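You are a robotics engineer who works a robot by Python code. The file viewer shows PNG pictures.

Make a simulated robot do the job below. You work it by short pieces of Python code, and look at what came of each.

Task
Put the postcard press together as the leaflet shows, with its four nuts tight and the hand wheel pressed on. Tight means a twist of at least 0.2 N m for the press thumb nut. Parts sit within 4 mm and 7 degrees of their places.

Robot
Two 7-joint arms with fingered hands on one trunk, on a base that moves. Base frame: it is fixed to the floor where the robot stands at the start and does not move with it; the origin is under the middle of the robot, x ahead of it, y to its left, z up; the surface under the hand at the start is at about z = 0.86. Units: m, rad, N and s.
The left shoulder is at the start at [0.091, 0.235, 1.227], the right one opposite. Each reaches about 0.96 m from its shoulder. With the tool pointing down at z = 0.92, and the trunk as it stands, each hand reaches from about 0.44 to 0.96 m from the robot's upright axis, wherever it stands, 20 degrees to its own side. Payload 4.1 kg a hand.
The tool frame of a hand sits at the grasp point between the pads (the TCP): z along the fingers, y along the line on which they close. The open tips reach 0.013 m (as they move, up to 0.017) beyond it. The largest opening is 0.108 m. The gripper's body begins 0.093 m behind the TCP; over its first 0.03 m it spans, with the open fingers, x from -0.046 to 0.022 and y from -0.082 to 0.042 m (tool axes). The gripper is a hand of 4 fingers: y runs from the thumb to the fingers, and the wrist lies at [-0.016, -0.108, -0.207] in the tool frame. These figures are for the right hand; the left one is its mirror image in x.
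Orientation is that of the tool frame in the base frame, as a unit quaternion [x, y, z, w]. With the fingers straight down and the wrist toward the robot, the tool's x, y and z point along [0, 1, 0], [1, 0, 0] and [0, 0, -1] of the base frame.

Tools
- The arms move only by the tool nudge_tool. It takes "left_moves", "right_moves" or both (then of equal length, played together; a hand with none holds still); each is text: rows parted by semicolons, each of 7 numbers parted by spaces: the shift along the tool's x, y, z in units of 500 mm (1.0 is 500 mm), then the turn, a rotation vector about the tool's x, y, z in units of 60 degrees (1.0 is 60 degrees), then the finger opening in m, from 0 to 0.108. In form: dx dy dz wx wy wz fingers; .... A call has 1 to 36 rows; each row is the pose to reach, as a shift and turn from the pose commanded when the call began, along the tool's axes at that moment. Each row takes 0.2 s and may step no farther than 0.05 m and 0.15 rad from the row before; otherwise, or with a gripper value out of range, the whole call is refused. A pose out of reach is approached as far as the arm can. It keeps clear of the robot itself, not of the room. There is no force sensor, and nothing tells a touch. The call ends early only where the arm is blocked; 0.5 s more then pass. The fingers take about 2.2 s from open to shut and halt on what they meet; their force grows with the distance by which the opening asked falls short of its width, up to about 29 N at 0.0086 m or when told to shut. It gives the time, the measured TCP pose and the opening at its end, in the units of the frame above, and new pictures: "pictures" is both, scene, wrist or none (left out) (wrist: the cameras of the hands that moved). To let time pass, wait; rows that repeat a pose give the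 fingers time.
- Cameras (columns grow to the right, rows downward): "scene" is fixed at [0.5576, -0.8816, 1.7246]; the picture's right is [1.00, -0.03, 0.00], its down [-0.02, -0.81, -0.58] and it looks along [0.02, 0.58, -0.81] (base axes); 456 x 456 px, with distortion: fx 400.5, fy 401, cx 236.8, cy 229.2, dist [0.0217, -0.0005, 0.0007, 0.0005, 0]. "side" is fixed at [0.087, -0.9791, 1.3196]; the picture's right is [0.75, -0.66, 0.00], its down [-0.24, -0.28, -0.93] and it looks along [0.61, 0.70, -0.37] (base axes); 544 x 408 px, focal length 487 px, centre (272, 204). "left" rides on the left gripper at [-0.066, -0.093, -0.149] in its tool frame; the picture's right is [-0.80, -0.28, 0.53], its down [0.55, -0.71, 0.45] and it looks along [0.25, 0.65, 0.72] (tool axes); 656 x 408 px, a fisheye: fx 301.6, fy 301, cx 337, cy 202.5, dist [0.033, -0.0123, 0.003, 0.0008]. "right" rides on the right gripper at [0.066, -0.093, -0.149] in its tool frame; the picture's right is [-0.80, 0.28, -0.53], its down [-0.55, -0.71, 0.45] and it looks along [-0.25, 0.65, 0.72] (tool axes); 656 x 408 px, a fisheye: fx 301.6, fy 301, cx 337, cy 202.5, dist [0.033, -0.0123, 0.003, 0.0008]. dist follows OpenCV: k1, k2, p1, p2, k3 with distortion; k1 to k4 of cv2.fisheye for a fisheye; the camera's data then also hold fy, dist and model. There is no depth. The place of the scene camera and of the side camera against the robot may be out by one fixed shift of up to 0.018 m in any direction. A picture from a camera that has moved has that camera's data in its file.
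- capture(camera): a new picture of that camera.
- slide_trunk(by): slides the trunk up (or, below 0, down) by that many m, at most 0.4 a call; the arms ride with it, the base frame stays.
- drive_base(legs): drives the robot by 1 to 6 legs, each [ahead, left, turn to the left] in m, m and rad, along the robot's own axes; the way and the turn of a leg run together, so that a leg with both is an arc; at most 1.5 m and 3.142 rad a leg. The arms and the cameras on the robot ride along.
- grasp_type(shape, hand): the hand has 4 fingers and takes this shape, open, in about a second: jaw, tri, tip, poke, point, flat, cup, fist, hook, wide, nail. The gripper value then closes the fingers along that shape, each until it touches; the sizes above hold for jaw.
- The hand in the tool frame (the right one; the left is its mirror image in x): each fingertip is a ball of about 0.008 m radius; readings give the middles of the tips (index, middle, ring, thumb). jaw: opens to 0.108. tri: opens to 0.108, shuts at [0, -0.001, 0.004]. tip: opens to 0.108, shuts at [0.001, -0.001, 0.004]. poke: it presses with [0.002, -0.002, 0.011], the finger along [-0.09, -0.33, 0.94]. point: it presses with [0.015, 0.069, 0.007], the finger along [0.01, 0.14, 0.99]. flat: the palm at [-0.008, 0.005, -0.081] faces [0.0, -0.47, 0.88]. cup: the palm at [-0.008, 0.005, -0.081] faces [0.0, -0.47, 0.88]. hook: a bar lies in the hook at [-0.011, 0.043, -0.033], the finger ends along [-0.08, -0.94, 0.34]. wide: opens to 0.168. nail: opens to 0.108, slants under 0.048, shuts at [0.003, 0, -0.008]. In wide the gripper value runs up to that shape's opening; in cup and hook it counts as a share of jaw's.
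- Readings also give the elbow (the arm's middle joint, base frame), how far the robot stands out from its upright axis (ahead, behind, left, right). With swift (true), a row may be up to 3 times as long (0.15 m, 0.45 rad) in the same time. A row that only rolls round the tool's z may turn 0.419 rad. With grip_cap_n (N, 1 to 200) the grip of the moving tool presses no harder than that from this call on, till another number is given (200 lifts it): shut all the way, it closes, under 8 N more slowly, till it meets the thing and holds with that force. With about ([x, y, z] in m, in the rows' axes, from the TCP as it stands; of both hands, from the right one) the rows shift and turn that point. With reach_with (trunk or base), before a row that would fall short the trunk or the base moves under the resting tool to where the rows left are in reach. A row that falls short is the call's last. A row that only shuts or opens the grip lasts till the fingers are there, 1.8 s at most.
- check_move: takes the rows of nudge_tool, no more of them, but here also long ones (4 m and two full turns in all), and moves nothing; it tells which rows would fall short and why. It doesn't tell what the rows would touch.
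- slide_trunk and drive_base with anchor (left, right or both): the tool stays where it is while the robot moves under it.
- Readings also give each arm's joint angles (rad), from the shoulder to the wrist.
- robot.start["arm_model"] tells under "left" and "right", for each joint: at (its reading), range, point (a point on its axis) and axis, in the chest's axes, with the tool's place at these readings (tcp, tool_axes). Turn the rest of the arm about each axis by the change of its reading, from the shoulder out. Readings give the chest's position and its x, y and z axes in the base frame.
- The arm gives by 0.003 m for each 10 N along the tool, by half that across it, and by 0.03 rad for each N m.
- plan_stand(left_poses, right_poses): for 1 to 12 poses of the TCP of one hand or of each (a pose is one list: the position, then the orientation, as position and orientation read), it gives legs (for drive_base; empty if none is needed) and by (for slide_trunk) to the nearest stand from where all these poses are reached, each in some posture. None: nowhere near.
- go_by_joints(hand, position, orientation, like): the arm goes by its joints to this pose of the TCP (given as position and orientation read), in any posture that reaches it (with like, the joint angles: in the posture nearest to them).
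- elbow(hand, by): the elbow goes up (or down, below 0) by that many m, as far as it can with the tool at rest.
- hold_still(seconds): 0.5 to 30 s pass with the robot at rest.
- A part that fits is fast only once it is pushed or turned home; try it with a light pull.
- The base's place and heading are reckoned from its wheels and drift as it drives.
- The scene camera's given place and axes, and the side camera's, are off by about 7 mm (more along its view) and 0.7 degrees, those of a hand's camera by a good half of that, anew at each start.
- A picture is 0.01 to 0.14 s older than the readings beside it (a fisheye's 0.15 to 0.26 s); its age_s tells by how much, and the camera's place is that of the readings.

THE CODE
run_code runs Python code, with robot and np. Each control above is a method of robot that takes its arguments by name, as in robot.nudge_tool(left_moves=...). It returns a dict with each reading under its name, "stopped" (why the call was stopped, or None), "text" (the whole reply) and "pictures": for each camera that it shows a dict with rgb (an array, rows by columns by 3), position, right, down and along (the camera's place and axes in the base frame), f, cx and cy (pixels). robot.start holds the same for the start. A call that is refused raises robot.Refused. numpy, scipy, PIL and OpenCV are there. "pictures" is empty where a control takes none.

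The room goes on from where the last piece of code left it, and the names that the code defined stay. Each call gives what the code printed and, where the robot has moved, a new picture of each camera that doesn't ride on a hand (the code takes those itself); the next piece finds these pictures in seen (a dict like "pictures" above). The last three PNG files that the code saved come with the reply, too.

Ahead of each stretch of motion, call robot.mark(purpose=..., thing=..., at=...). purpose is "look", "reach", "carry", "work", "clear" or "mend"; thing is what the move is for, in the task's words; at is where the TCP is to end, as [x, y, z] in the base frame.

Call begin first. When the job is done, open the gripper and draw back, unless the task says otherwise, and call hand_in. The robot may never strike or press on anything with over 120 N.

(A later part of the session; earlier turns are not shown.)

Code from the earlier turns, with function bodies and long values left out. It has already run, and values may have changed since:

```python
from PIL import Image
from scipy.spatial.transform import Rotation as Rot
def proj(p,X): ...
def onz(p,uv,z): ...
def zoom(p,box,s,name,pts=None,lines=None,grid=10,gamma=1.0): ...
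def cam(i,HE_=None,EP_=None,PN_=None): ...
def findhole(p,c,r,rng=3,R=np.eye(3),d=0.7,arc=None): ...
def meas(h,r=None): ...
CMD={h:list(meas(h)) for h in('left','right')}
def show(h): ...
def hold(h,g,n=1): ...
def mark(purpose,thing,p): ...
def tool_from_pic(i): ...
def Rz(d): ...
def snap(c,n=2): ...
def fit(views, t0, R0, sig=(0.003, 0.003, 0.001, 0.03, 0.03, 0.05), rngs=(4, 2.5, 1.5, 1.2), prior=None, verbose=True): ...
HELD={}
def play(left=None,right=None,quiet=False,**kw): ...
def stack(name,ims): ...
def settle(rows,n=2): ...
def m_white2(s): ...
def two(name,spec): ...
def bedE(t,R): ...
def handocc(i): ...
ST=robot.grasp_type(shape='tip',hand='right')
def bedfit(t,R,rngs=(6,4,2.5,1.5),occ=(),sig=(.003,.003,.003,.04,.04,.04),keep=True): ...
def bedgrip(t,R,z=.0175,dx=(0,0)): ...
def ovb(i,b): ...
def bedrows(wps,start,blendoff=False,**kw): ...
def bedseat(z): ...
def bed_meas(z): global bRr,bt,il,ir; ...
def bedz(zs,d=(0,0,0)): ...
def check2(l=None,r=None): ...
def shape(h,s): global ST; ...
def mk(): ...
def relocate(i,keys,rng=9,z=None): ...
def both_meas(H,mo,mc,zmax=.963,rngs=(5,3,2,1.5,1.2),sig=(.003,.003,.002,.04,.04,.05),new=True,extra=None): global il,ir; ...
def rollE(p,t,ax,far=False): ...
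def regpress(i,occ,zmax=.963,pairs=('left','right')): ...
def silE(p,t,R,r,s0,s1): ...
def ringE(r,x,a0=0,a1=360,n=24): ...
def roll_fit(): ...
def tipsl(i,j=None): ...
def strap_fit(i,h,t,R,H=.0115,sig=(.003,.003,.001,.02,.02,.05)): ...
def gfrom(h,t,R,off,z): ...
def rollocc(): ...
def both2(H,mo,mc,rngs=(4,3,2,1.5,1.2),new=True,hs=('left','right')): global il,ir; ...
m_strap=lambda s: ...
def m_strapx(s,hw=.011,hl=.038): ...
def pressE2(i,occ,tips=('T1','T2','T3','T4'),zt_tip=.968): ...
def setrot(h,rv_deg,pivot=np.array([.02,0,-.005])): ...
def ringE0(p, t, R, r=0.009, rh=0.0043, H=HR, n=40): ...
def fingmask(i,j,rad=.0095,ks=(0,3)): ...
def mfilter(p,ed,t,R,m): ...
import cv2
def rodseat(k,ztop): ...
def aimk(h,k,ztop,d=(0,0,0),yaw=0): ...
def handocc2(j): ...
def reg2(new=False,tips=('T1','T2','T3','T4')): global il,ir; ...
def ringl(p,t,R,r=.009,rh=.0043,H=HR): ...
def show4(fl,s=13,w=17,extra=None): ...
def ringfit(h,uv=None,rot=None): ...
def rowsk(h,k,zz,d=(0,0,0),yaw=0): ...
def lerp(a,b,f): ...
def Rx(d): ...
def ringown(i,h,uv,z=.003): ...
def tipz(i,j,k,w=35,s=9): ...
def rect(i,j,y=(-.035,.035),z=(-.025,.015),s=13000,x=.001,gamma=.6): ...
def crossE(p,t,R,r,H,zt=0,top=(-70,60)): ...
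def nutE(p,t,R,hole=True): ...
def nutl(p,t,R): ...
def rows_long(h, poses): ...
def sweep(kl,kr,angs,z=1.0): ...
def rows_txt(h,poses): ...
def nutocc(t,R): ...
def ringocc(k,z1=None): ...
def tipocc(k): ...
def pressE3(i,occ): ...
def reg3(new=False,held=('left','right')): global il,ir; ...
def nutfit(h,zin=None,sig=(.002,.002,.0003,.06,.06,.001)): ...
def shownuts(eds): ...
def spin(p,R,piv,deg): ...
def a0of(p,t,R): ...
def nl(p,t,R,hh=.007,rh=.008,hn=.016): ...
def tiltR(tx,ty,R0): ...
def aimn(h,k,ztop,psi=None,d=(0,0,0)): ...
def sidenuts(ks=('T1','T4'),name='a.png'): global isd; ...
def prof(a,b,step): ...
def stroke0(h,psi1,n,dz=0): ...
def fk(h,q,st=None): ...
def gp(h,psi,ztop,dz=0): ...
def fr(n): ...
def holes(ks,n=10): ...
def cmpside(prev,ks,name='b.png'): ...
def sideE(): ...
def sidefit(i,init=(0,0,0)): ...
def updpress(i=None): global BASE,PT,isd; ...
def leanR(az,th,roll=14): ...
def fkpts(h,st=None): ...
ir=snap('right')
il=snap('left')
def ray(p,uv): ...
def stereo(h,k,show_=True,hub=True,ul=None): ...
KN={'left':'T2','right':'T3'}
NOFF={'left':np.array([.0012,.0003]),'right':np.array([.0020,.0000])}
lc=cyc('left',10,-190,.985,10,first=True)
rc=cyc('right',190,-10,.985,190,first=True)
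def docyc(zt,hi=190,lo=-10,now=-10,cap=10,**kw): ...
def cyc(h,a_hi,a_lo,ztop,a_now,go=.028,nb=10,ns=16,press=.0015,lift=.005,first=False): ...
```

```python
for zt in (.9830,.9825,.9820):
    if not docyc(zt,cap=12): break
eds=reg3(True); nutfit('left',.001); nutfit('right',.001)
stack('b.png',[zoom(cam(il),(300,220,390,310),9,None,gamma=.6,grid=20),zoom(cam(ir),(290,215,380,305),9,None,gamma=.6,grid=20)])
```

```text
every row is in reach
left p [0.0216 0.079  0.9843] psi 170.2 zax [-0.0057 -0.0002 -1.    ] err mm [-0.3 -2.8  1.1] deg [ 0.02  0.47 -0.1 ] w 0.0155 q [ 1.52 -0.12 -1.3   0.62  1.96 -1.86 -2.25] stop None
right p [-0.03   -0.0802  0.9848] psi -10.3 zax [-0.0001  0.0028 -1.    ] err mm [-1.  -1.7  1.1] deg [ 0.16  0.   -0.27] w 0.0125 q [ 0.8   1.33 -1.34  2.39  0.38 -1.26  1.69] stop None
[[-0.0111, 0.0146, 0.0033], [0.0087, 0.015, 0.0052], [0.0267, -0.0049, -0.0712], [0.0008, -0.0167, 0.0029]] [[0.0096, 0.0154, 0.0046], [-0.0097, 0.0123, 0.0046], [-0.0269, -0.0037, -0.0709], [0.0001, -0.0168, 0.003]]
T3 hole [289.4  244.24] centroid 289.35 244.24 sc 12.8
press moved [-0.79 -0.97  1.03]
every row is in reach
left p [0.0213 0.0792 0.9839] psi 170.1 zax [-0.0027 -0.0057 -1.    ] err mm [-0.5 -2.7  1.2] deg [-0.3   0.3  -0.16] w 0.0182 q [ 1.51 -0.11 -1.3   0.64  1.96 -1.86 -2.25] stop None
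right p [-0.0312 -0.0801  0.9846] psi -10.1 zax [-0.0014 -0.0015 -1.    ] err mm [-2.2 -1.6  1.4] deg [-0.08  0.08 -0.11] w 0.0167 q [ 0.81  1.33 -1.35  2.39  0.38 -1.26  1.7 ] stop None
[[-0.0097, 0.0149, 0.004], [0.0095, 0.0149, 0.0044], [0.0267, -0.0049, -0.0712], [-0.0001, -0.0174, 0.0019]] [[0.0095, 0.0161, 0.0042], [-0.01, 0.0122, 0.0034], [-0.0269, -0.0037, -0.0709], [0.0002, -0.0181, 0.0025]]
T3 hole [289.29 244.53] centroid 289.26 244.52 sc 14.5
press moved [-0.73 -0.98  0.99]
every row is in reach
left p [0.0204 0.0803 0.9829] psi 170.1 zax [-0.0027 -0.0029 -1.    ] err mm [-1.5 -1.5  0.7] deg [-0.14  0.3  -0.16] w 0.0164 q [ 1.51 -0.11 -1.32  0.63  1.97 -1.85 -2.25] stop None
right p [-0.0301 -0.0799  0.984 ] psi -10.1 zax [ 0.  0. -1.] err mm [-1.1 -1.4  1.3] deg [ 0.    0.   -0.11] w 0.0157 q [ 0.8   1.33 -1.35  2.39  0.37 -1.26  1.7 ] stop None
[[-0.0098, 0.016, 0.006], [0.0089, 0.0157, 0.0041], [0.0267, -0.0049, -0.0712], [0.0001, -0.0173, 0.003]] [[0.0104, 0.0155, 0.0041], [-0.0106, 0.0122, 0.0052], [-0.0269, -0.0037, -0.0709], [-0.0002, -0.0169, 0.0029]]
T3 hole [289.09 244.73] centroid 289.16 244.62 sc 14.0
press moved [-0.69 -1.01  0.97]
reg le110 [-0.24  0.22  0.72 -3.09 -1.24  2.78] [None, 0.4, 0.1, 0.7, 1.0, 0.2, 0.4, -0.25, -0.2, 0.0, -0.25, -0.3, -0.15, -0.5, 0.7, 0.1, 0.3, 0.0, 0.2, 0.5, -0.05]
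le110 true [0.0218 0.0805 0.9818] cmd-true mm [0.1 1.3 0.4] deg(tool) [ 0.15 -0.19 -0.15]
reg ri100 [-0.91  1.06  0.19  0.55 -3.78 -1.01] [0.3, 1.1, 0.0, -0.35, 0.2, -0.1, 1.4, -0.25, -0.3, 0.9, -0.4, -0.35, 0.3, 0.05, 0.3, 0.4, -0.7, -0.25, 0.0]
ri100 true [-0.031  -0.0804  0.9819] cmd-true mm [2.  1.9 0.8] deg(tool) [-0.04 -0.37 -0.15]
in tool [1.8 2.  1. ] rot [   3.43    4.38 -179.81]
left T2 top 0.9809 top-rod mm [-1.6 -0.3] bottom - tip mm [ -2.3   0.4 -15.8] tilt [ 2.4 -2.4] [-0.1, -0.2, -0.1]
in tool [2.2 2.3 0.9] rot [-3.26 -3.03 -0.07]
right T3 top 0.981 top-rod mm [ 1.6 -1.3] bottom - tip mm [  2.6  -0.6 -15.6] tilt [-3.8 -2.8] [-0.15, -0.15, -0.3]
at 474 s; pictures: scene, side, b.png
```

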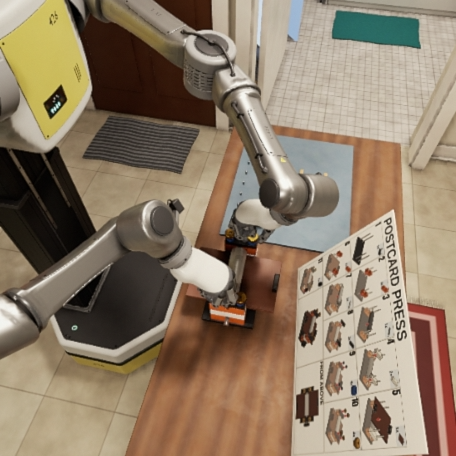

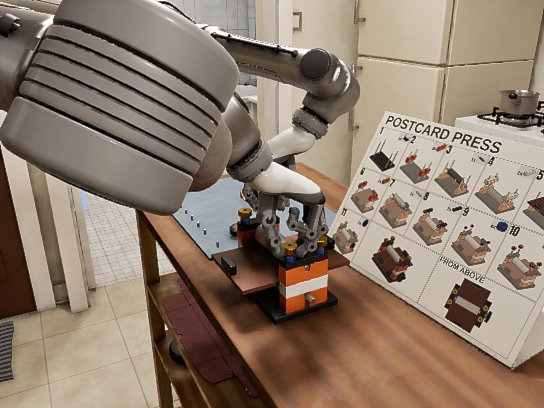

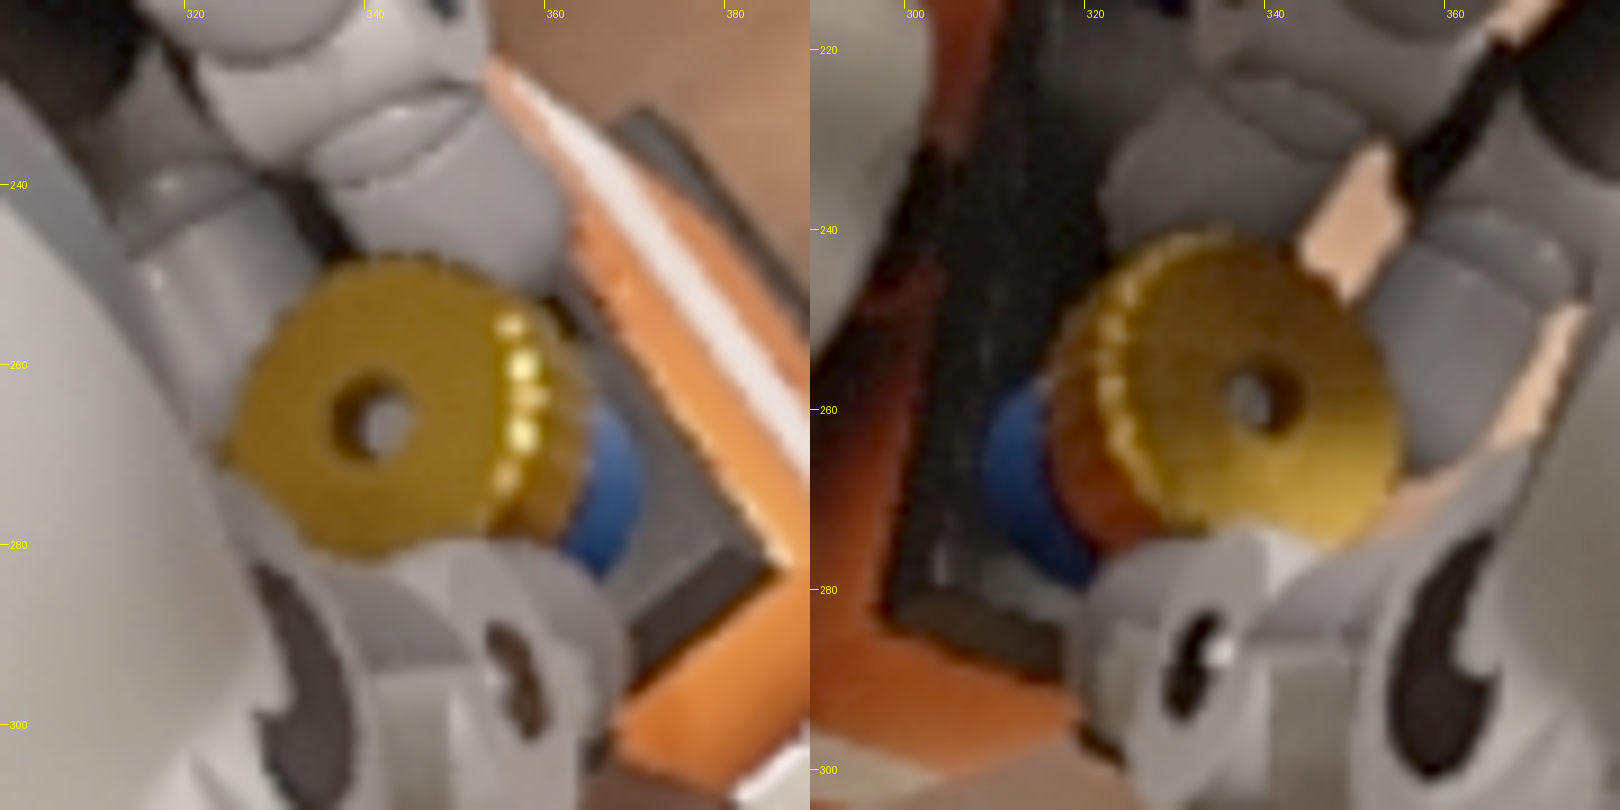

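```python
ZT={'left':.9814,'right':.9815}; AN={'left':10,'right':190}
l=cyc('left',10,-190,ZT['left'],-190)[:15]; r=cyc('right',190,-10,ZT['right'],-10)[:15]
def errs(h):
    p,R=meas(h); return (R.T@(p-CMD[h][0])*1000).round(1),np.degrees(Rot.from_matrix(R@CMD[h][1].T).as_rotvec()[2]).round(2)
def twist(hs,d=33):
    rows={h:[(*gp(h,AN[h]-d*f,ZT[h],-.0005),0) for f in (.2,.55,.87,1,1)] for h in hs}
    play(quiet=True,**rows)
    for h in hs: AN[h]-=d
    for h in('left','right'): print('  ',h,AN[h],*errs(h),np.array(ST[h+'_fingertips'])[[0,1,3],:2].ravel()*1000)
if check2(l,r):
    mark('work','press thumb nuts',r[-1][0]); play(l,r,grip_cap_n=29); E0={h:errs(h) for h in AN}; print(E0)
    todo=['left','right']
    for it in range(6):
        twist(todo)
        for h in list(todo):
            e,y=errs(h)
            if y>.5 or abs(e[0]-E0[h][0][0])>3.5: todo.remove(h); print(h,'loaded')
        if not todo: break
    holes(('T3',)); updpress('sideavg')
```

```text
every row is in reach
left p [0.0216 0.0777 0.9851] psi 10.1 zax [-0.0055 -0.0011 -1.    ] err mm [-1.  -1.7  2. ] deg [-0.04  0.17 -0.16] w 0.0164 q [ 1.39  0.22 -1.6   1.75  0.74 -1.6   2.1 ] stop None
right p [-0.0293 -0.0743  0.9831] psi -170.1 zax [-0.0033  0.0022 -1.    ] err mm [ 1.   0.3 -0.6] deg [ 0.13  0.19 -0.1 ] w 0.0161 q [ 1.29  1.   -1.48  1.78  1.97 -1.7  -2.32] stop None
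{'left': (array([-1.5, -1.3, -2. ]), np.float64(-0.16)), 'right': (array([-0.1, -1. ,  0.6]), np.float64(-0.1))}
   left -23 [-1.5 -0.5 -2.5] -0.1 [ -8.3  13.1   9.   14.1   0.1 -18.2]
   right 157 [-1.2 -2.2 -0.2] 0.2 [ 12.   13.7 -11.9   9.   -0.4 -16.1]
   left -56 [-2.5  1.  -1.1] 0.09 [ -8.3  13.1  10.5  13.4   0.1 -18.2]
   right 124 [-3.5 -0.7 -0.3] 0.03 [  0.6  15.3 -10.5   4.8  -0.4 -16.1]
   left -89 [-0.   2.5 -1.9] -0.06 [ -8.3  13.1  10.5  13.4   0.  -17.8]
   right 91 [-4.1 -3.1 -1.5] 0.01 [ 13.3  15.6 -11.2  -3.4  -0.2 -13.7]
right loaded
   left -122 [ 1.7  0.9 -1.5] 0.08 [-12.1  12.2  10.3  14.5  -0.3 -15.9]
   right 91 [-5.6 -2.3  0.3] -0.1 [  9.7  17.8 -10.5  -3.5  -0.1 -13.6]
   left -155 [ 1.   0.3 -1. ] 0.5 [-10.6  11.6  10.1  14.8  -0.3 -15.9]
   right 91 [-5.1 -2.3  0.3] -0.22 [ 10.8  16.9 -11.   -3.3  -0.1 -13.6]
   left -188 [-2.1 -3.4  0.1] 7.76 [ -9.   10.7  16.3  16.3  -0.9 -12.9]
   right 91 [-4.  -0.4  0.4] -0.22 [ 12.   16.9 -10.8  -3.   -0.3 -14. ]
left loaded
T3 hole [290.4  244.13] centroid 289.66 244.46 sc 8.3
press moved [-1.69 -2.16 -1.5 ]
at 488 s; pictures: scene, side
```

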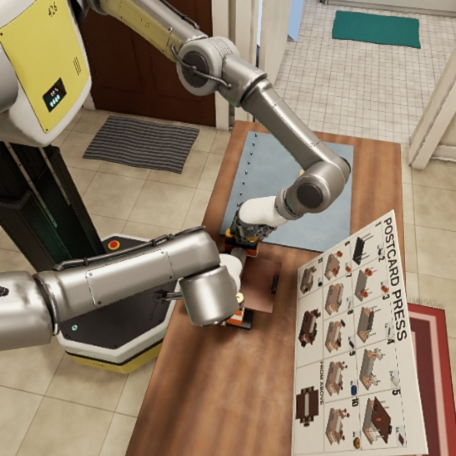

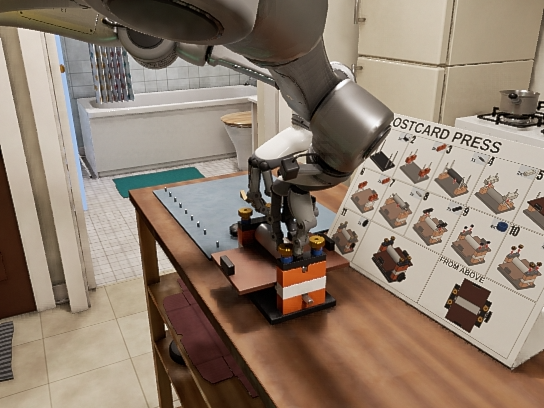

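```python
print(ST['text']); show('left'); show('right')
il=snap('left'); ir=snap('right')
stack('a.png',[zoom(cam(il),(0,0,656,408),1.4,None,grid=50,gamma=.7),zoom(cam(ir),(0,0,656,408),1.4,None,grid=50,gamma=.7)])
stack('b.png',[zoom(cam(il),(280,170,430,320),6,None,gamma=.6,grid=20),zoom(cam(ir),(260,170,410,320),6,None,gamma=.6,grid=20)])
zoom(cam('sideavg'),(215,100,375,280),6,'c.png',gamma=.6,grid=20)
```

```text
clock: 488.4
left_position: [0.6335, -0.358, 0.9825]
left_orientation: [-0.621, 0.784, 0.003, -0.004]
left_width: 0.0157
left_shape: tri
left_fingertips: [[-0.009, 0.0107, 0.0024], [0.0163, 0.0163, 0.0044], [0.027, -0.0041, -0.0714], [-0.0009, -0.0129, 0.0013]]
left_joint angles: [1.564, -0.161, -2.553, 0.267, -0.021, 1.745, 0.503]
left_elbow: [0.5364, -0.1325, 1.271]
left hand out of reach, approached as far as the arm can: row 3 (row 3: joint 3 at its end (1 is at the shoulder); short by 0.001 m and 0.07 rad)
right_position: [0.5494, -0.5024, 0.9828]
right_orientation: [0.109, 0.994, 0.0, 0.001]
right_width: 0.0084
right_shape: tri
right_fingertips: [[0.012, 0.0169, 0.0047], [-0.0108, -0.003, -0.004], [-0.0282, -0.0059, -0.0711], [-0.0003, -0.014, 0.0022]]
right_joint angles: [1.169, 1.354, -1.487, 1.957, 2.101, -0.752, -1.103]
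right_elbow: [0.2497, -0.7074, 1.3614]
left joints allow a turn about the tool's z of: [0.0, -4.712]
trunk travel left (down, up): [-0.84, 0.1]
robot x, y, heading: [0.1058, -0.0968, -0.237]
stands out: [0.765, 0.289, 0.322, 0.645]
chest position: [0.1106, -0.097, 1.3331]
chest axes: [[0.9714, -0.2372, -0.0052], [0.2372, 0.9715, 0.0011], [0.0048, -0.0023, 1.0]]
left p [0.0254 0.0838 0.9825] psi -179.9 zax [-0.0097 -0.0026 -1.    ] err mm [ 3.4  2.1 -0.1] deg [-0.1   0.71  7.76] w 0.0157 q [ 1.56 -0.16 -2.55  0.27 -0.02  1.74  0.5 ] stop None
right p [-0.0233 -0.0761  0.9828] psi 90.8 zax [ 0.002   0.0002 -1.    ] err mm [ 4.  -0.3 -0.4] deg [ 0.01 -0.11 -0.22] w 0.0084 q [ 1.17  1.35 -1.49  1.96  2.1  -0.75 -1.1 ] stop None
at 488 s; pictures: a.png, b.png, c.png
```

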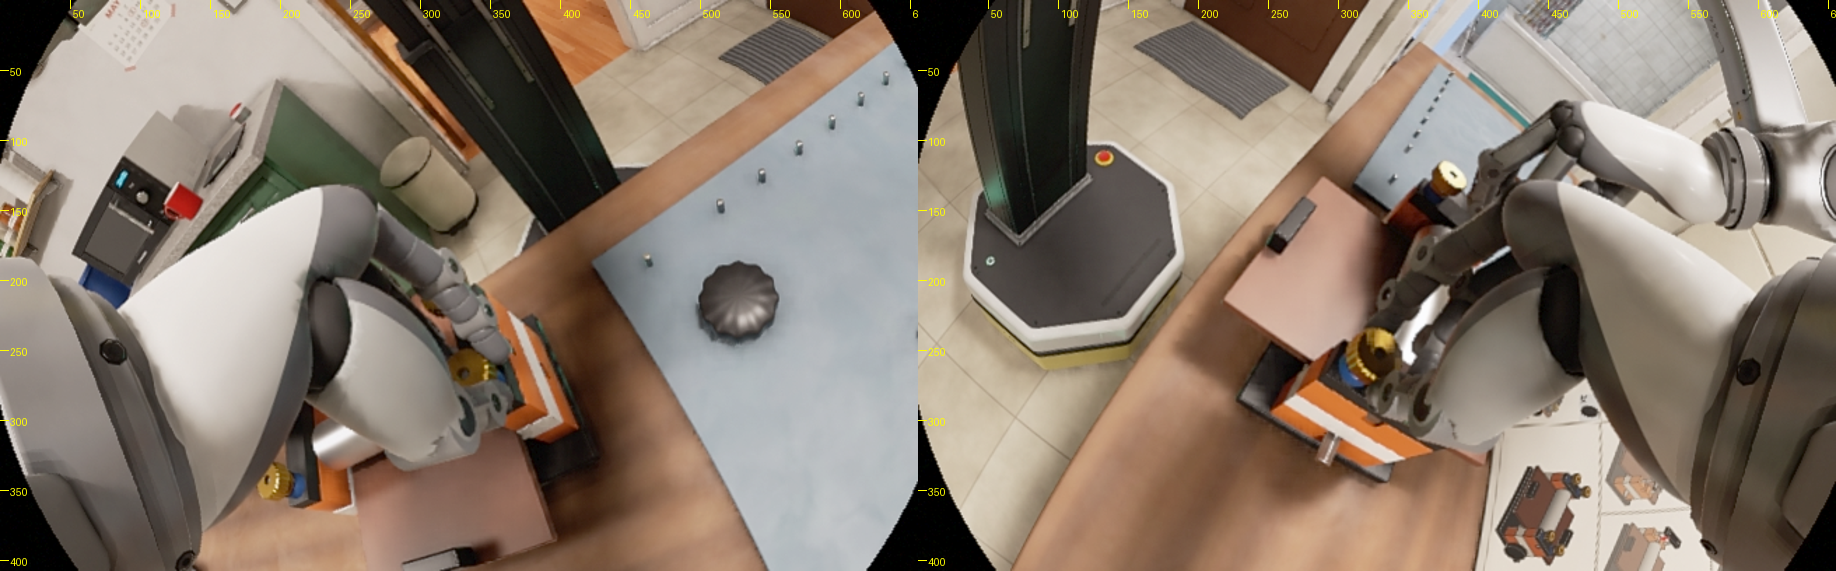

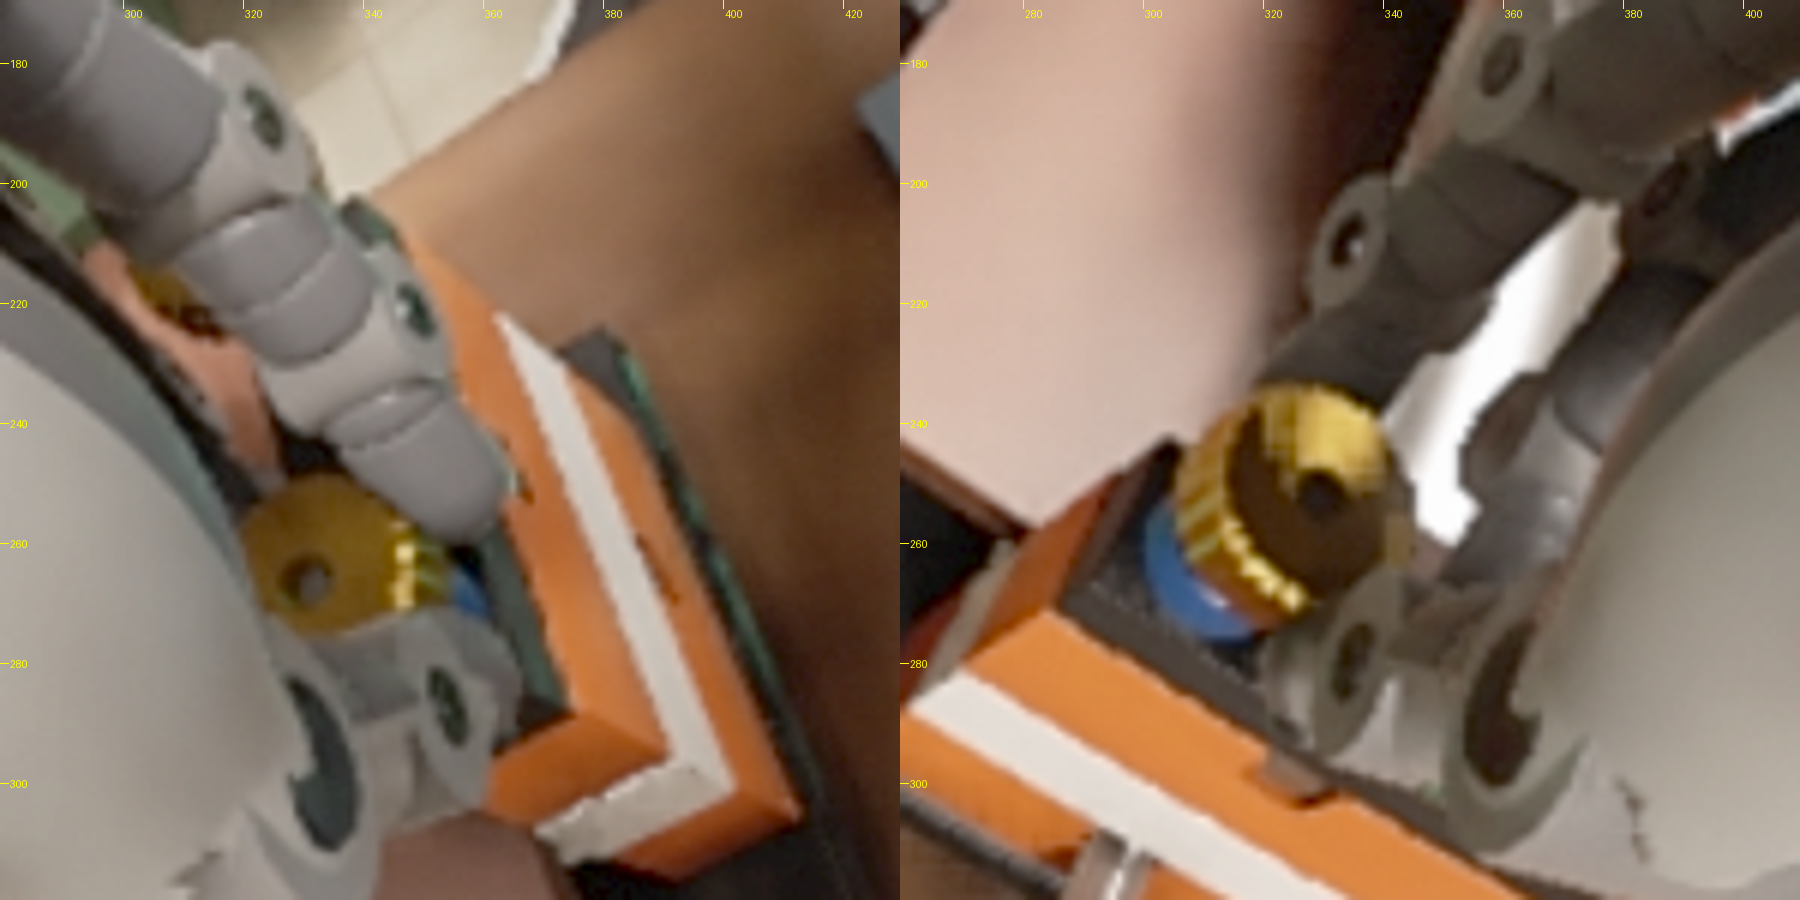

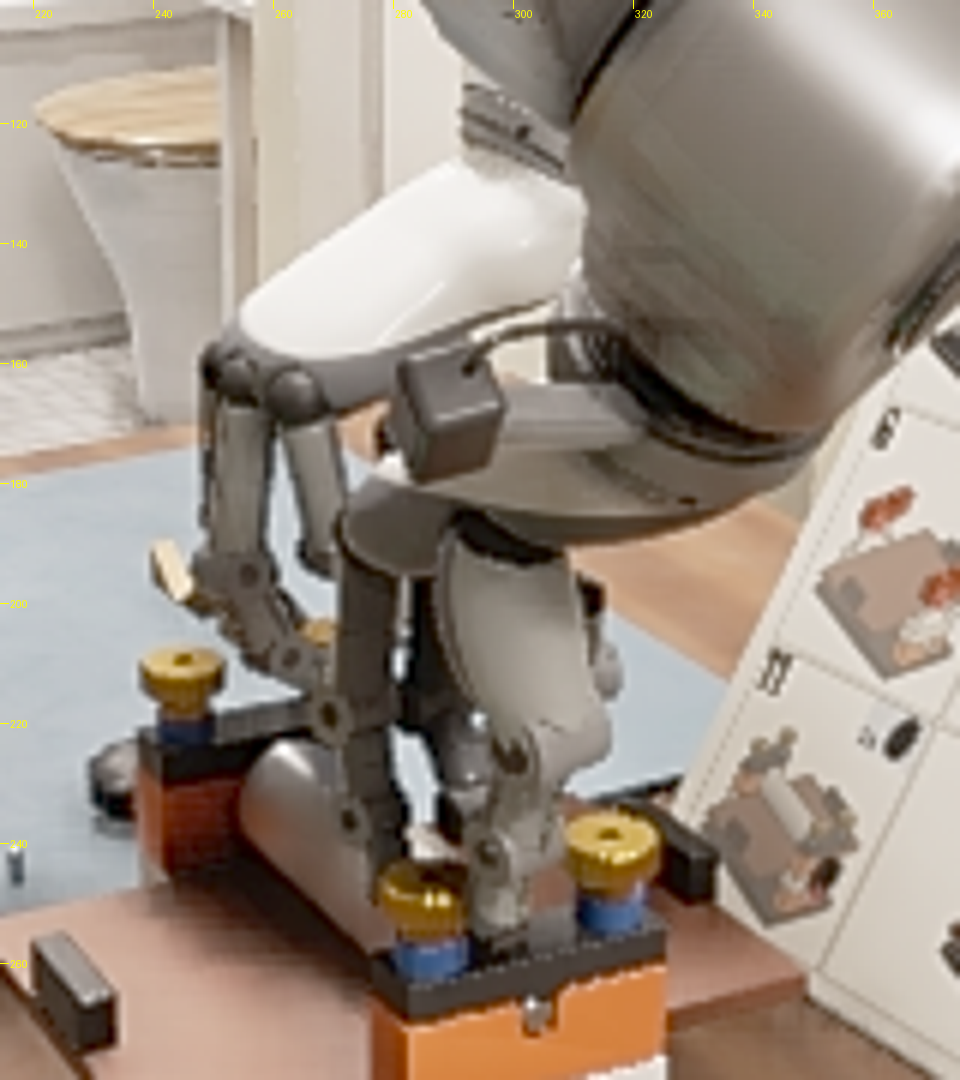

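```python
pm,Rm=meas('left'); CMD['left']=[CMD['left'][0],Rz(7.9)@CMD['left'][1]]
mark('work','press thumb nuts',CMD['right'][0])
play(hold('left',.033,2),hold('right',.036,2)); updpress()
```

```text
left p [0.024  0.0801 0.9822] psi -179.6 zax [-0.004  -0.0019 -1.    ] err mm [ 2.  -1.6 -0.4] deg [-0.11  0.38  0.19] w 0.0332 q [ 1.56 -0.17 -2.56  0.26 -0.01  1.75  0.51] stop None
right p [-0.0272 -0.0744  0.983 ] psi 91.0 zax [ 0.  0. -1.] err mm [ 0.2  1.3 -0.2] deg [0.   0.   0.01] w 0.0364 q [ 1.17  1.35 -1.49  1.97  2.09 -0.75 -1.09] stop None
press moved [-1.65 -2.14 -1.51]
at 490 s; pictures: scene, side
```

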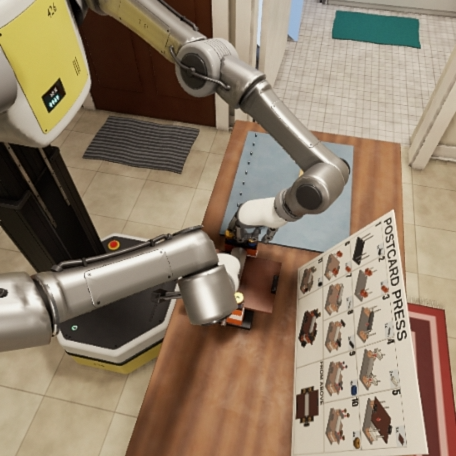

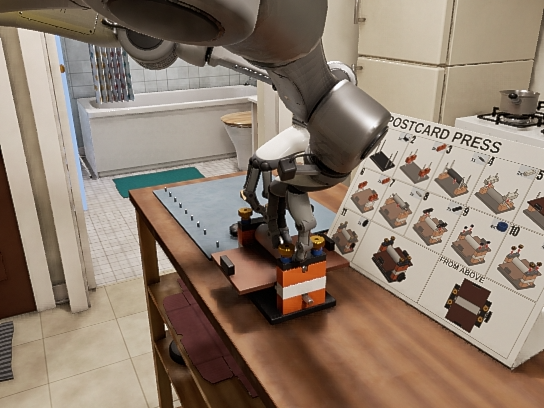

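```python
NOFF={'left':np.array([.0002,-.0003]),'right':np.array([.0010,-.0007])}
AN={'left':-108,'right':118}
l=[(*gp('left',-178,ZT['left'],.003),.030)]+[(*gp('left',a,ZT['left'],.003),.030) for a in (-165,-148,-131,-116)]+[(*gp('left',-108,ZT['left']),.030)]*3
r=[(*gp('right',a,ZT['right']),.031) for a in (93,99,106,113,118,118,118,118)]
if check2(l,r):
    play(l,r)
    for h in('left','right'): HELD[h]=(np.r_[NOFF[h],.001],np.diag([1.,-1,-1]))
    eds=reg3(True); nutfit('left',.001); nutfit('right',.001); shownuts(eds); print(ST['left_fingertips'],ST['right_fingertips'])
```

```text
every row is in reach
left p [0.0227 0.0769 0.9855] psi -107.7 zax [-0.004   0.0002 -1.    ] err mm [-1.5 -1.1  2.4] deg [-0.13  0.27  0.04] w 0.031 q [ 1.61  0.35 -2.03  1.22 -0.32  0.62  1.64] stop None
right p [-0.0328 -0.0747  0.9838] psi 118.0 zax [ 0.0026 -0.0012 -1.    ] err mm [0.2 0.6 0.1] deg [-0.07 -0.15  0.  ] w 0.0287 q [ 1.16  1.25 -1.4   1.84  2.18 -1.1  -1.5 ] stop None
Traceback (most recent call last):
  File "code209", line 8, in <module>
    eds=reg3(True); nutfit('left',.001); nutfit('right',.001); shownuts(eds); print(ST['left_fingertips'],ST['right_fingertips'])
  File "code146", line 24, in reg3
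    eds=pressE3(i,occ); reg(i,eds); setoff(i); out[i]=eds
  File "code146", line 11, in pressE3
    out=pressE2(i,list(occ)+on+[ringocc(k) for k in RINGS]+[tipocc(k) for k in RINGS],tips=())
                                                            ~~~~~~^^^
  File "code146", line 8, in tipocc
    a=np.linspace(0,2*np.pi,12,endpoint=False); return np.vstack([np.stack([XT[k][0]+.003*np.cos(a),XT[k][1]+.003*np.sin(a),z+0*a],1) for z in(ZR,ZT['T'])])
                                                                                                                                                  ~~^^^^^
KeyError: 'T'
at 492 s; pictures: scene, side
```

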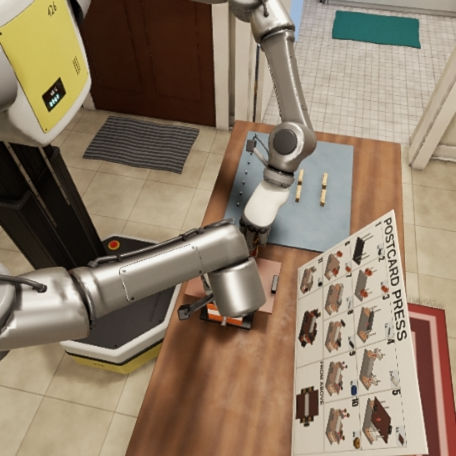

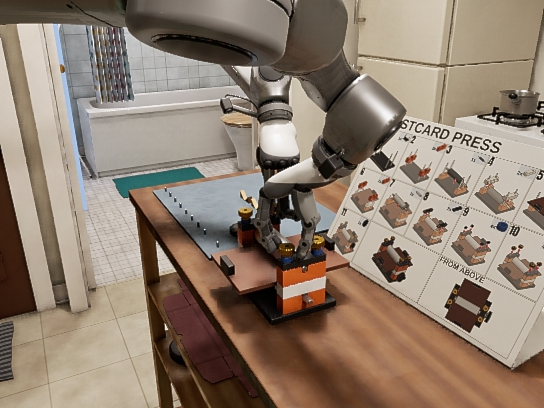

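```python
ZT['T']=.9807
eds=reg3(True); nutfit('left',.001); nutfit('right',.001); shownuts(eds); print(ST['left_fingertips'],ST['right_fingertips'])
```

```text
reg le113 [-0.47  1.34  1.   -2.31 -0.25  5.02] [-0.6, -0.6, 0.4, -0.75, 1.1, 0.2, -0.2, -0.4, 0.25, -0.1, 0.2, -0.5, -0.3, 0.0, 0.3, None, 0.25, 0.0, -0.55]
le113 true [0.0238 0.0776 0.9831] cmd-true mm [ 0.4  0.3 -0. ] deg(tool) [ 0.02  0.08 -0.18]
reg ri103 [-0.9   0.99  1.82  0.25  0.35 -0.11] [0.2, -0.7, 0.55, -0.2, 0.35, 0.1, -0.2, -0.2, -0.2, -0.05, 0.7, 1.0, -0.2, 0.2, -0.2]
ri103 true [-0.0326 -0.0776  0.9811] cmd-true mm [-0.4  2.3  2.6] deg(tool) [ 0.11  0.01 -0.09]
in tool [-0.7  0.2  1. ] rot [ -1.84  -0.38 179.98]
left T2 top 0.9821 top-rod mm [-0.4  0.7] bottom - tip mm [ -0.8   0.7 -14.6] tilt [ 1.2 -0.3] [0.0, -0.3, 0.1]
in tool [0.6 1.6 0.8] rot [0.14 2.52 0.01]
right T3 top 0.9802 top-rod mm [0.2 0.7] bottom - tip mm [  0.9   1.  -16.4] tilt [-2.3 -1.2] [-0.2, 0.1, -0.2]
[[-0.0092, 0.0223, 0.0047], [0.0086, 0.0236, 0.0053], [0.0269, -0.0074, -0.0598], [0.0004, -0.0245, 0.002]] [[0.0093, 0.023, 0.0054], [-0.0102, 0.0238, 0.0039], [-0.0269, -0.0079, -0.0605], [-0.0009, -0.0239, 0.0028]]
at 492 s; pictures: a.png
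```

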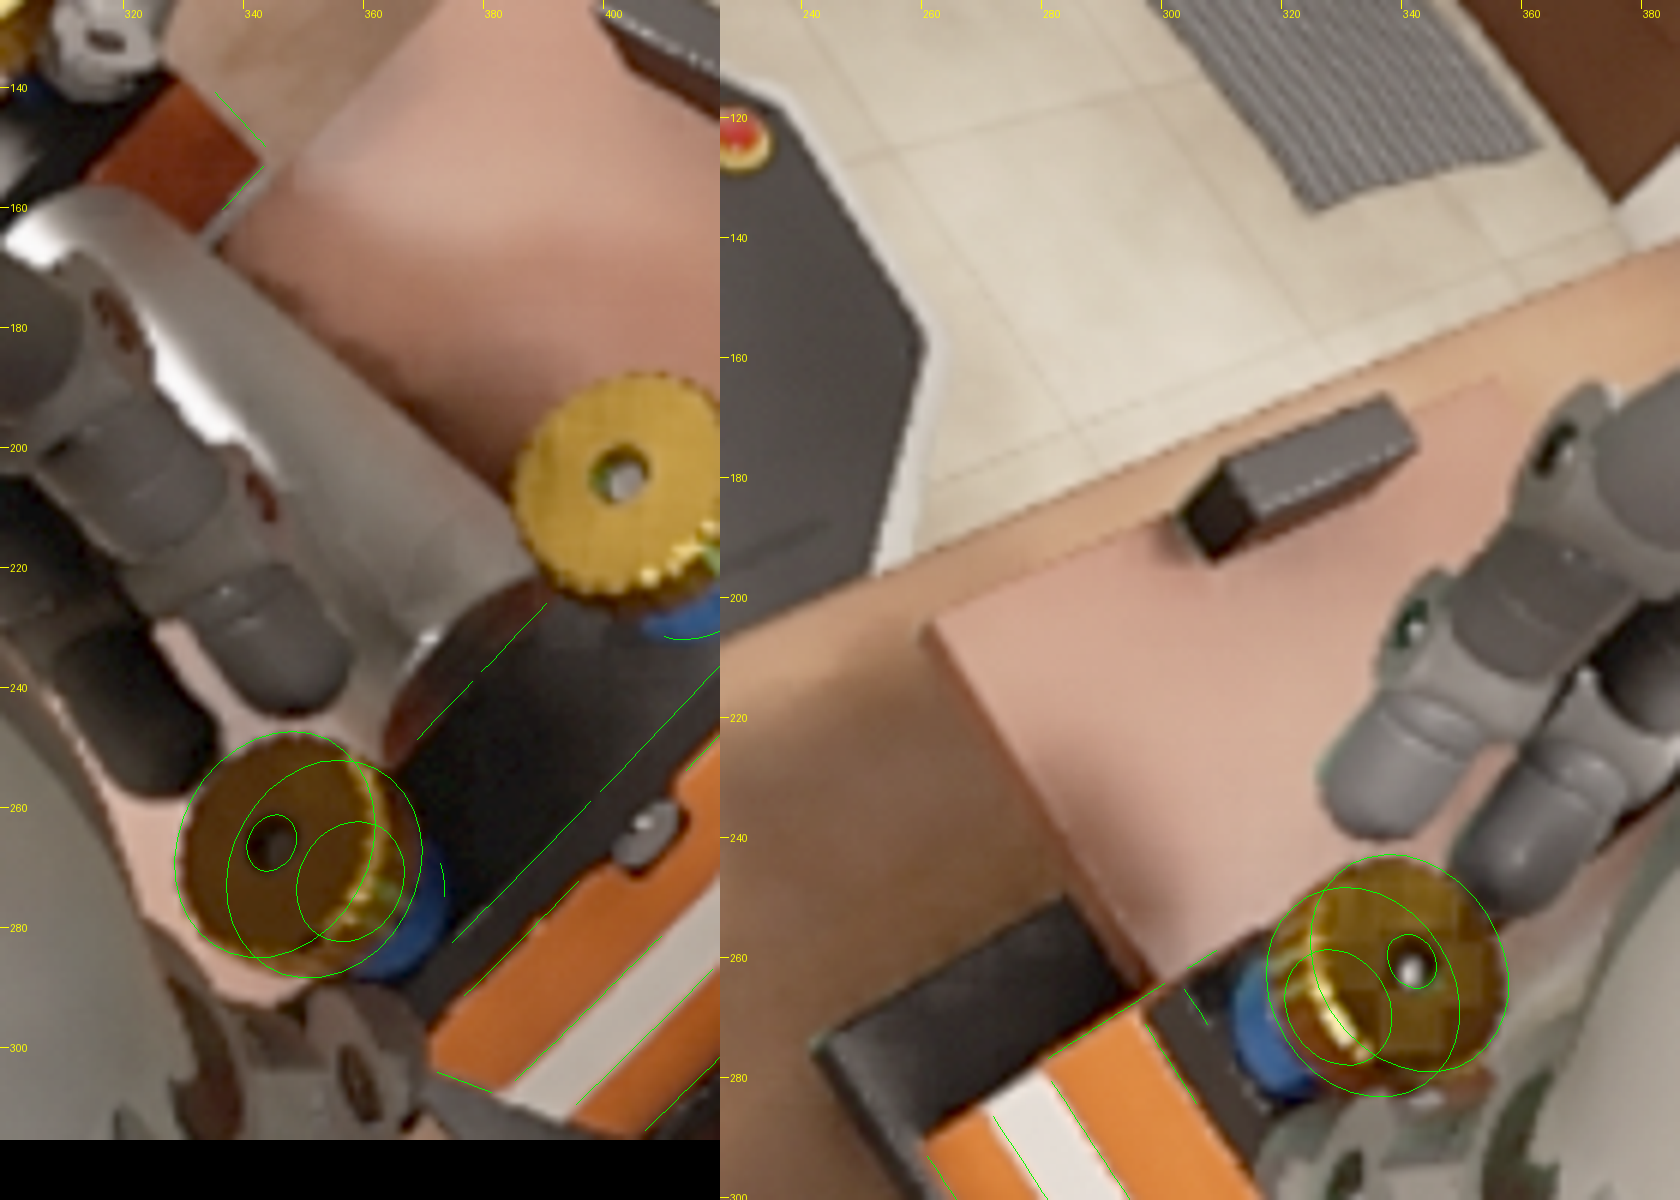

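```python
play(hold('left',0,2),hold('right',0,2),grip_cap_n=29,quiet=True); print({h:errs(h) for h in AN})
KP=[(snap('left'),snap('right'))]
for it in range(4):
    rows={h:[(*gp(h,AN[h]-9*f,ZT[h],-.0005),0) for f in (.5,1,1)] for h in AN}
    play(quiet=True,**rows)
    for h in AN: AN[h]-=9; print('  ',h,AN[h],*errs(h),np.array(ST[h+'_fingertips'])[[0,1,3],:2].ravel()*1000)
    KP.append((snap('left'),snap('right')))
    if min(errs(h)[1] for h in AN)>.5 or max(abs(errs(h)[0][0]) for h in AN)>4: break
updpress()
stack('a.png',[zoom(cam(a),(320,238,375,293),6.5,None,gamma=.6,grid=0) for a,b in KP])
stack('b.png',[zoom(cam(b),(308,233,363,288),6.5,None,gamma=.6,grid=0) for a,b in KP])
```

```text
{'left': (array([ 0.6,  0.2, -2.5]), np.float64(-0.1)), 'right': (array([-0.6,  0.6,  0.1]), np.float64(0.0))}
   left -117 [ 0.4  0.  -3.4] 0.38 [-10.   14.8  11.7  11.8  -0.4 -16.1]
   right 109 [-1.7 -0.3 -0.3] 0.26 [  8.2  13.9  -9.    9.7  -1.  -18.1]
   left -126 [ 1.   0.4 -2.9] 0.07 [-11.1  15.4  11.   10.8  -0.4 -16.1]
   right 100 [-1.   0.4 -0.6] 0.21 [  8.2  13.9  -8.6  10.6   0.7 -17.8]
   left -135 [ 1.1  0.6 -1.2] 0.51 [ -9.8  15.   11.3  12.2  -0.4 -16.1]
   right 91 [ 0.4 -1.3 -0.5] 0.24 [  7.2  14.4 -11.2  10.6   0.7 -17.8]
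   left -144 [-0.2  1.2 -1.3] 0.41 [ -9.   15.2  11.4  12.8  -0.5 -17.3]
   right 82 [-0.2 -1.5 -0.5] 0.21 [  7.2  14.4  -9.8   9.7  -0.4 -17.8]
press moved [-1.5  -2.18 -1.64]
at 499 s; pictures: scene, side, a.png, b.png
```

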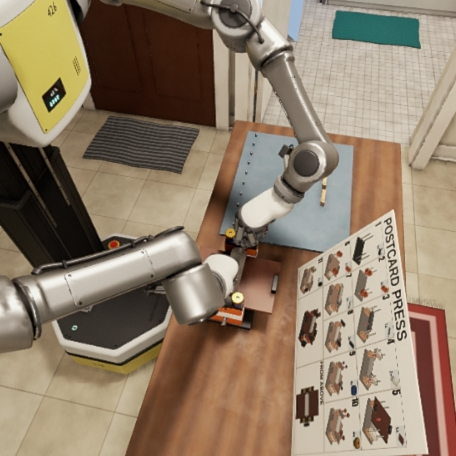

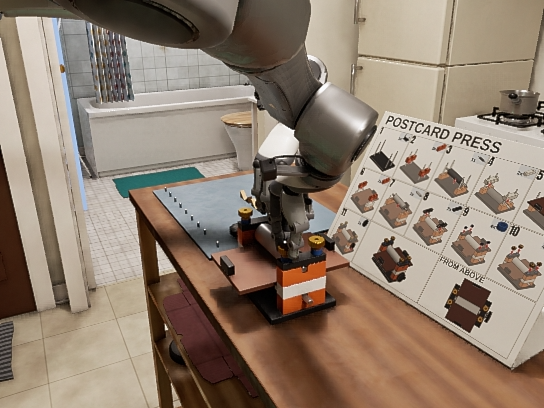

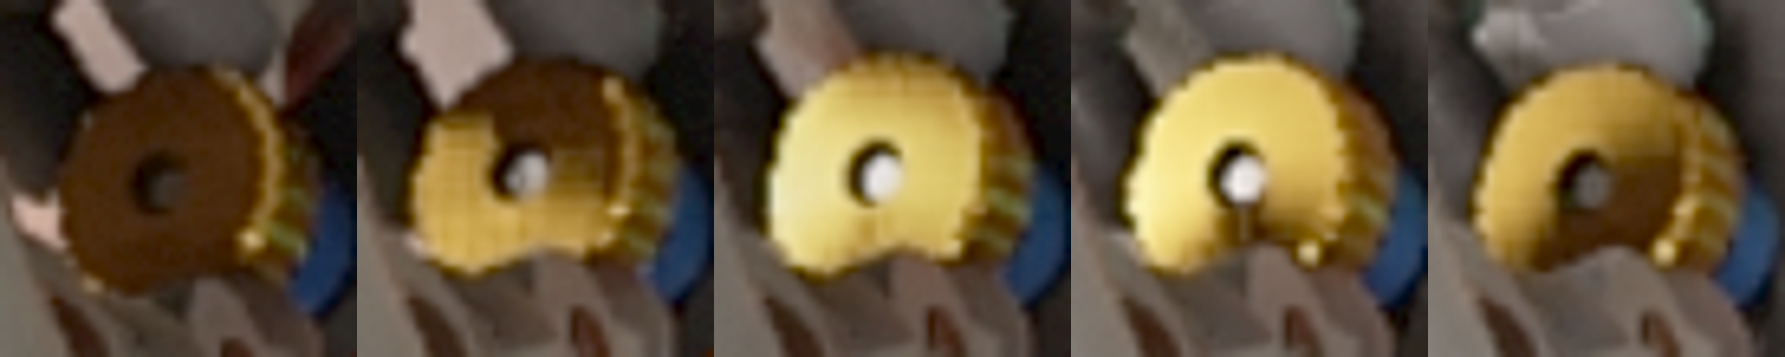

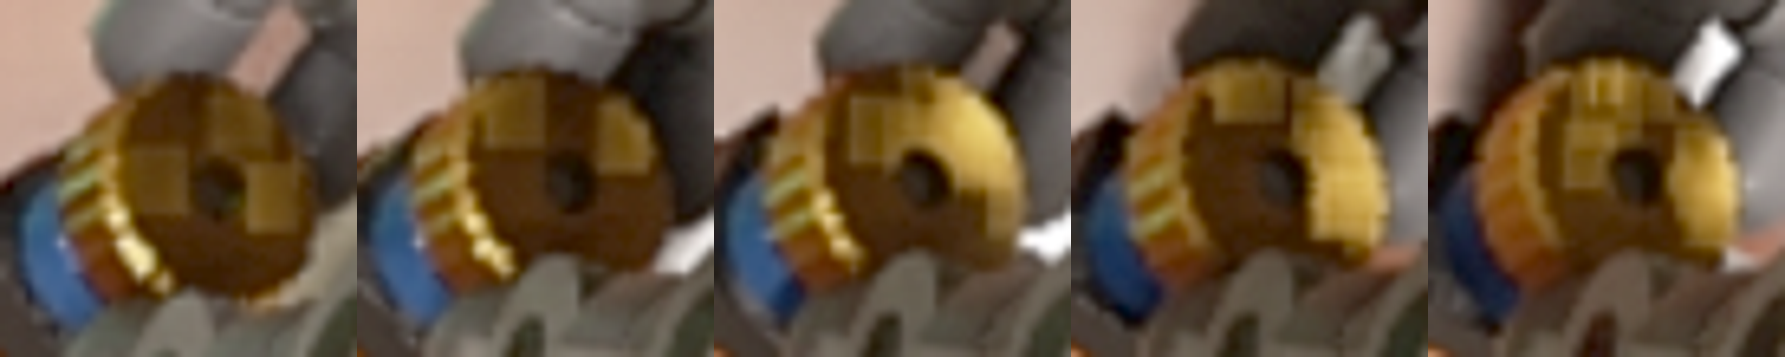

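```python
def unroll(i,k):
    p=cam(i); tp,tR=tool_from_pic(i); t=tp+tR@np.array([.001,.001,.001]); R=np.eye(3)
    uv,sc,_=findhole(p,t,.003,5,R); t=np.ravel(onz(p,uv,t[2]))
    for it in range(2):
        ed=mfilter(p,nutE(p,t,R,False),t,R,fingmask(i,i,.008,ks=(3,))); t,_=fit([(p,ed)],t,R,sig=(.0006,.0006,.0001,1e-4,1e-4,1e-4),rngs=(1.5,1.2),verbose=False)
    return p,t
def strip(i,k,a0,a1):
    p,t=unroll(i,k); an=np.radians(np.arange(a0,a1,.25)); zs=np.arange(0,.0101,.0002)
    W=np.stack(np.broadcast_arrays(t[0]+.0118*np.cos(an)[None],t[1]+.0118*np.sin(an)[None],t[2]-zs[:,None]),-1)
    uv=proj(p,W.reshape(-1,3)).reshape(len(zs),len(an),2).astype(np.float32)
    return cv2.remap(p['rgb'],uv[...,0],uv[...,1],cv2.INTER_CUBIC),np.degrees(an)
import cv2
for hi,(h,a0) in enumerate((('left',40),('right',195))):
    S=[strip(x[hi],KN[h],a0,a0+100) for x in KP]
    im=np.vstack([np.vstack([s[0],np.zeros((3,400,3),np.uint8)]) for s in S]); Image.fromarray((255*(im/255.)**.6).astype(np.uint8)).resize((1600,im.shape[0]*3),Image.BICUBIC).save('ab'[hi]+'.png')
    for s,an in S:
        g=np.log(s[12:42].astype(float).sum(-1).mean(0)+20); g-=np.convolve(np.pad(g,30,'edge'),np.ones(61)/61,'valid'); g*=np.hanning(len(g))
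        F=[(N,(g*np.exp(-1j*N*np.radians(an))).sum()) for N in (20,22,24,26,28,30,32,36)]
        print(h,' '.join('%d:%.1f@%.1f'%(N,abs(f),(-np.angle(f)/N*180/np.pi)%(360/N)) for N,f in F))
```

```text
left 20:8.7@2.5 22:6.2@11.7 24:4.7@5.5 26:5.3@13.5 28:4.7@6.7 30:2.9@12.0 32:2.7@3.7 36:7.0@2.7
left 20:6.7@3.3 22:6.2@13.2 24:6.1@5.8 26:5.0@12.9 28:3.6@5.7 30:2.9@11.5 32:3.1@5.6 36:4.4@6.0
left 20:12.9@16.4 22:15.6@7.4 24:14.4@14.5 26:9.9@6.2 28:5.6@11.1 30:5.4@2.8 32:6.3@7.7 36:4.7@6.9
left 20:14.4@5.0 22:15.4@12.5 24:11.5@3.6 26:5.0@9.4 28:2.4@11.1 30:4.8@2.6 32:5.6@7.2 36:4.3@5.5
left 20:12.9@2.2 22:13.0@10.1 24:9.1@1.4 26:3.7@7.3 28:2.0@9.6 30:2.5@1.4 32:1.6@5.7 36:1.6@2.0
right 20:23.2@11.7 22:21.0@15.9 24:14.6@4.1 26:10.6@7.4 28:10.2@10.7 30:8.9@2.2 32:7.0@6.2 36:4.9@2.7
right 20:19.5@8.9 22:16.5@13.4 24:9.4@1.8 26:5.2@4.1 28:7.8@7.0 30:8.4@10.9 32:7.4@3.6 36:5.4@1.6
right 20:17.0@0.6 22:17.3@5.6 24:13.0@9.7 26:6.7@12.8 28:4.8@1.3 30:5.8@4.7 32:5.7@8.5 36:3.8@5.2
right 20:10.0@7.9 22:13.8@11.8 24:13.9@0.4 26:10.7@4.6 28:6.1@8.3 30:2.1@11.2 32:0.8@10.7 36:1.8@5.2
right 20:5.9@15.6 22:6.3@3.2 24:5.8@7.7 26:4.5@11.6 28:3.1@2.4 30:2.2@6.8 32:1.5@10.8 36:0.6@9.0
at 499 s; pictures: a.png, b.png
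```

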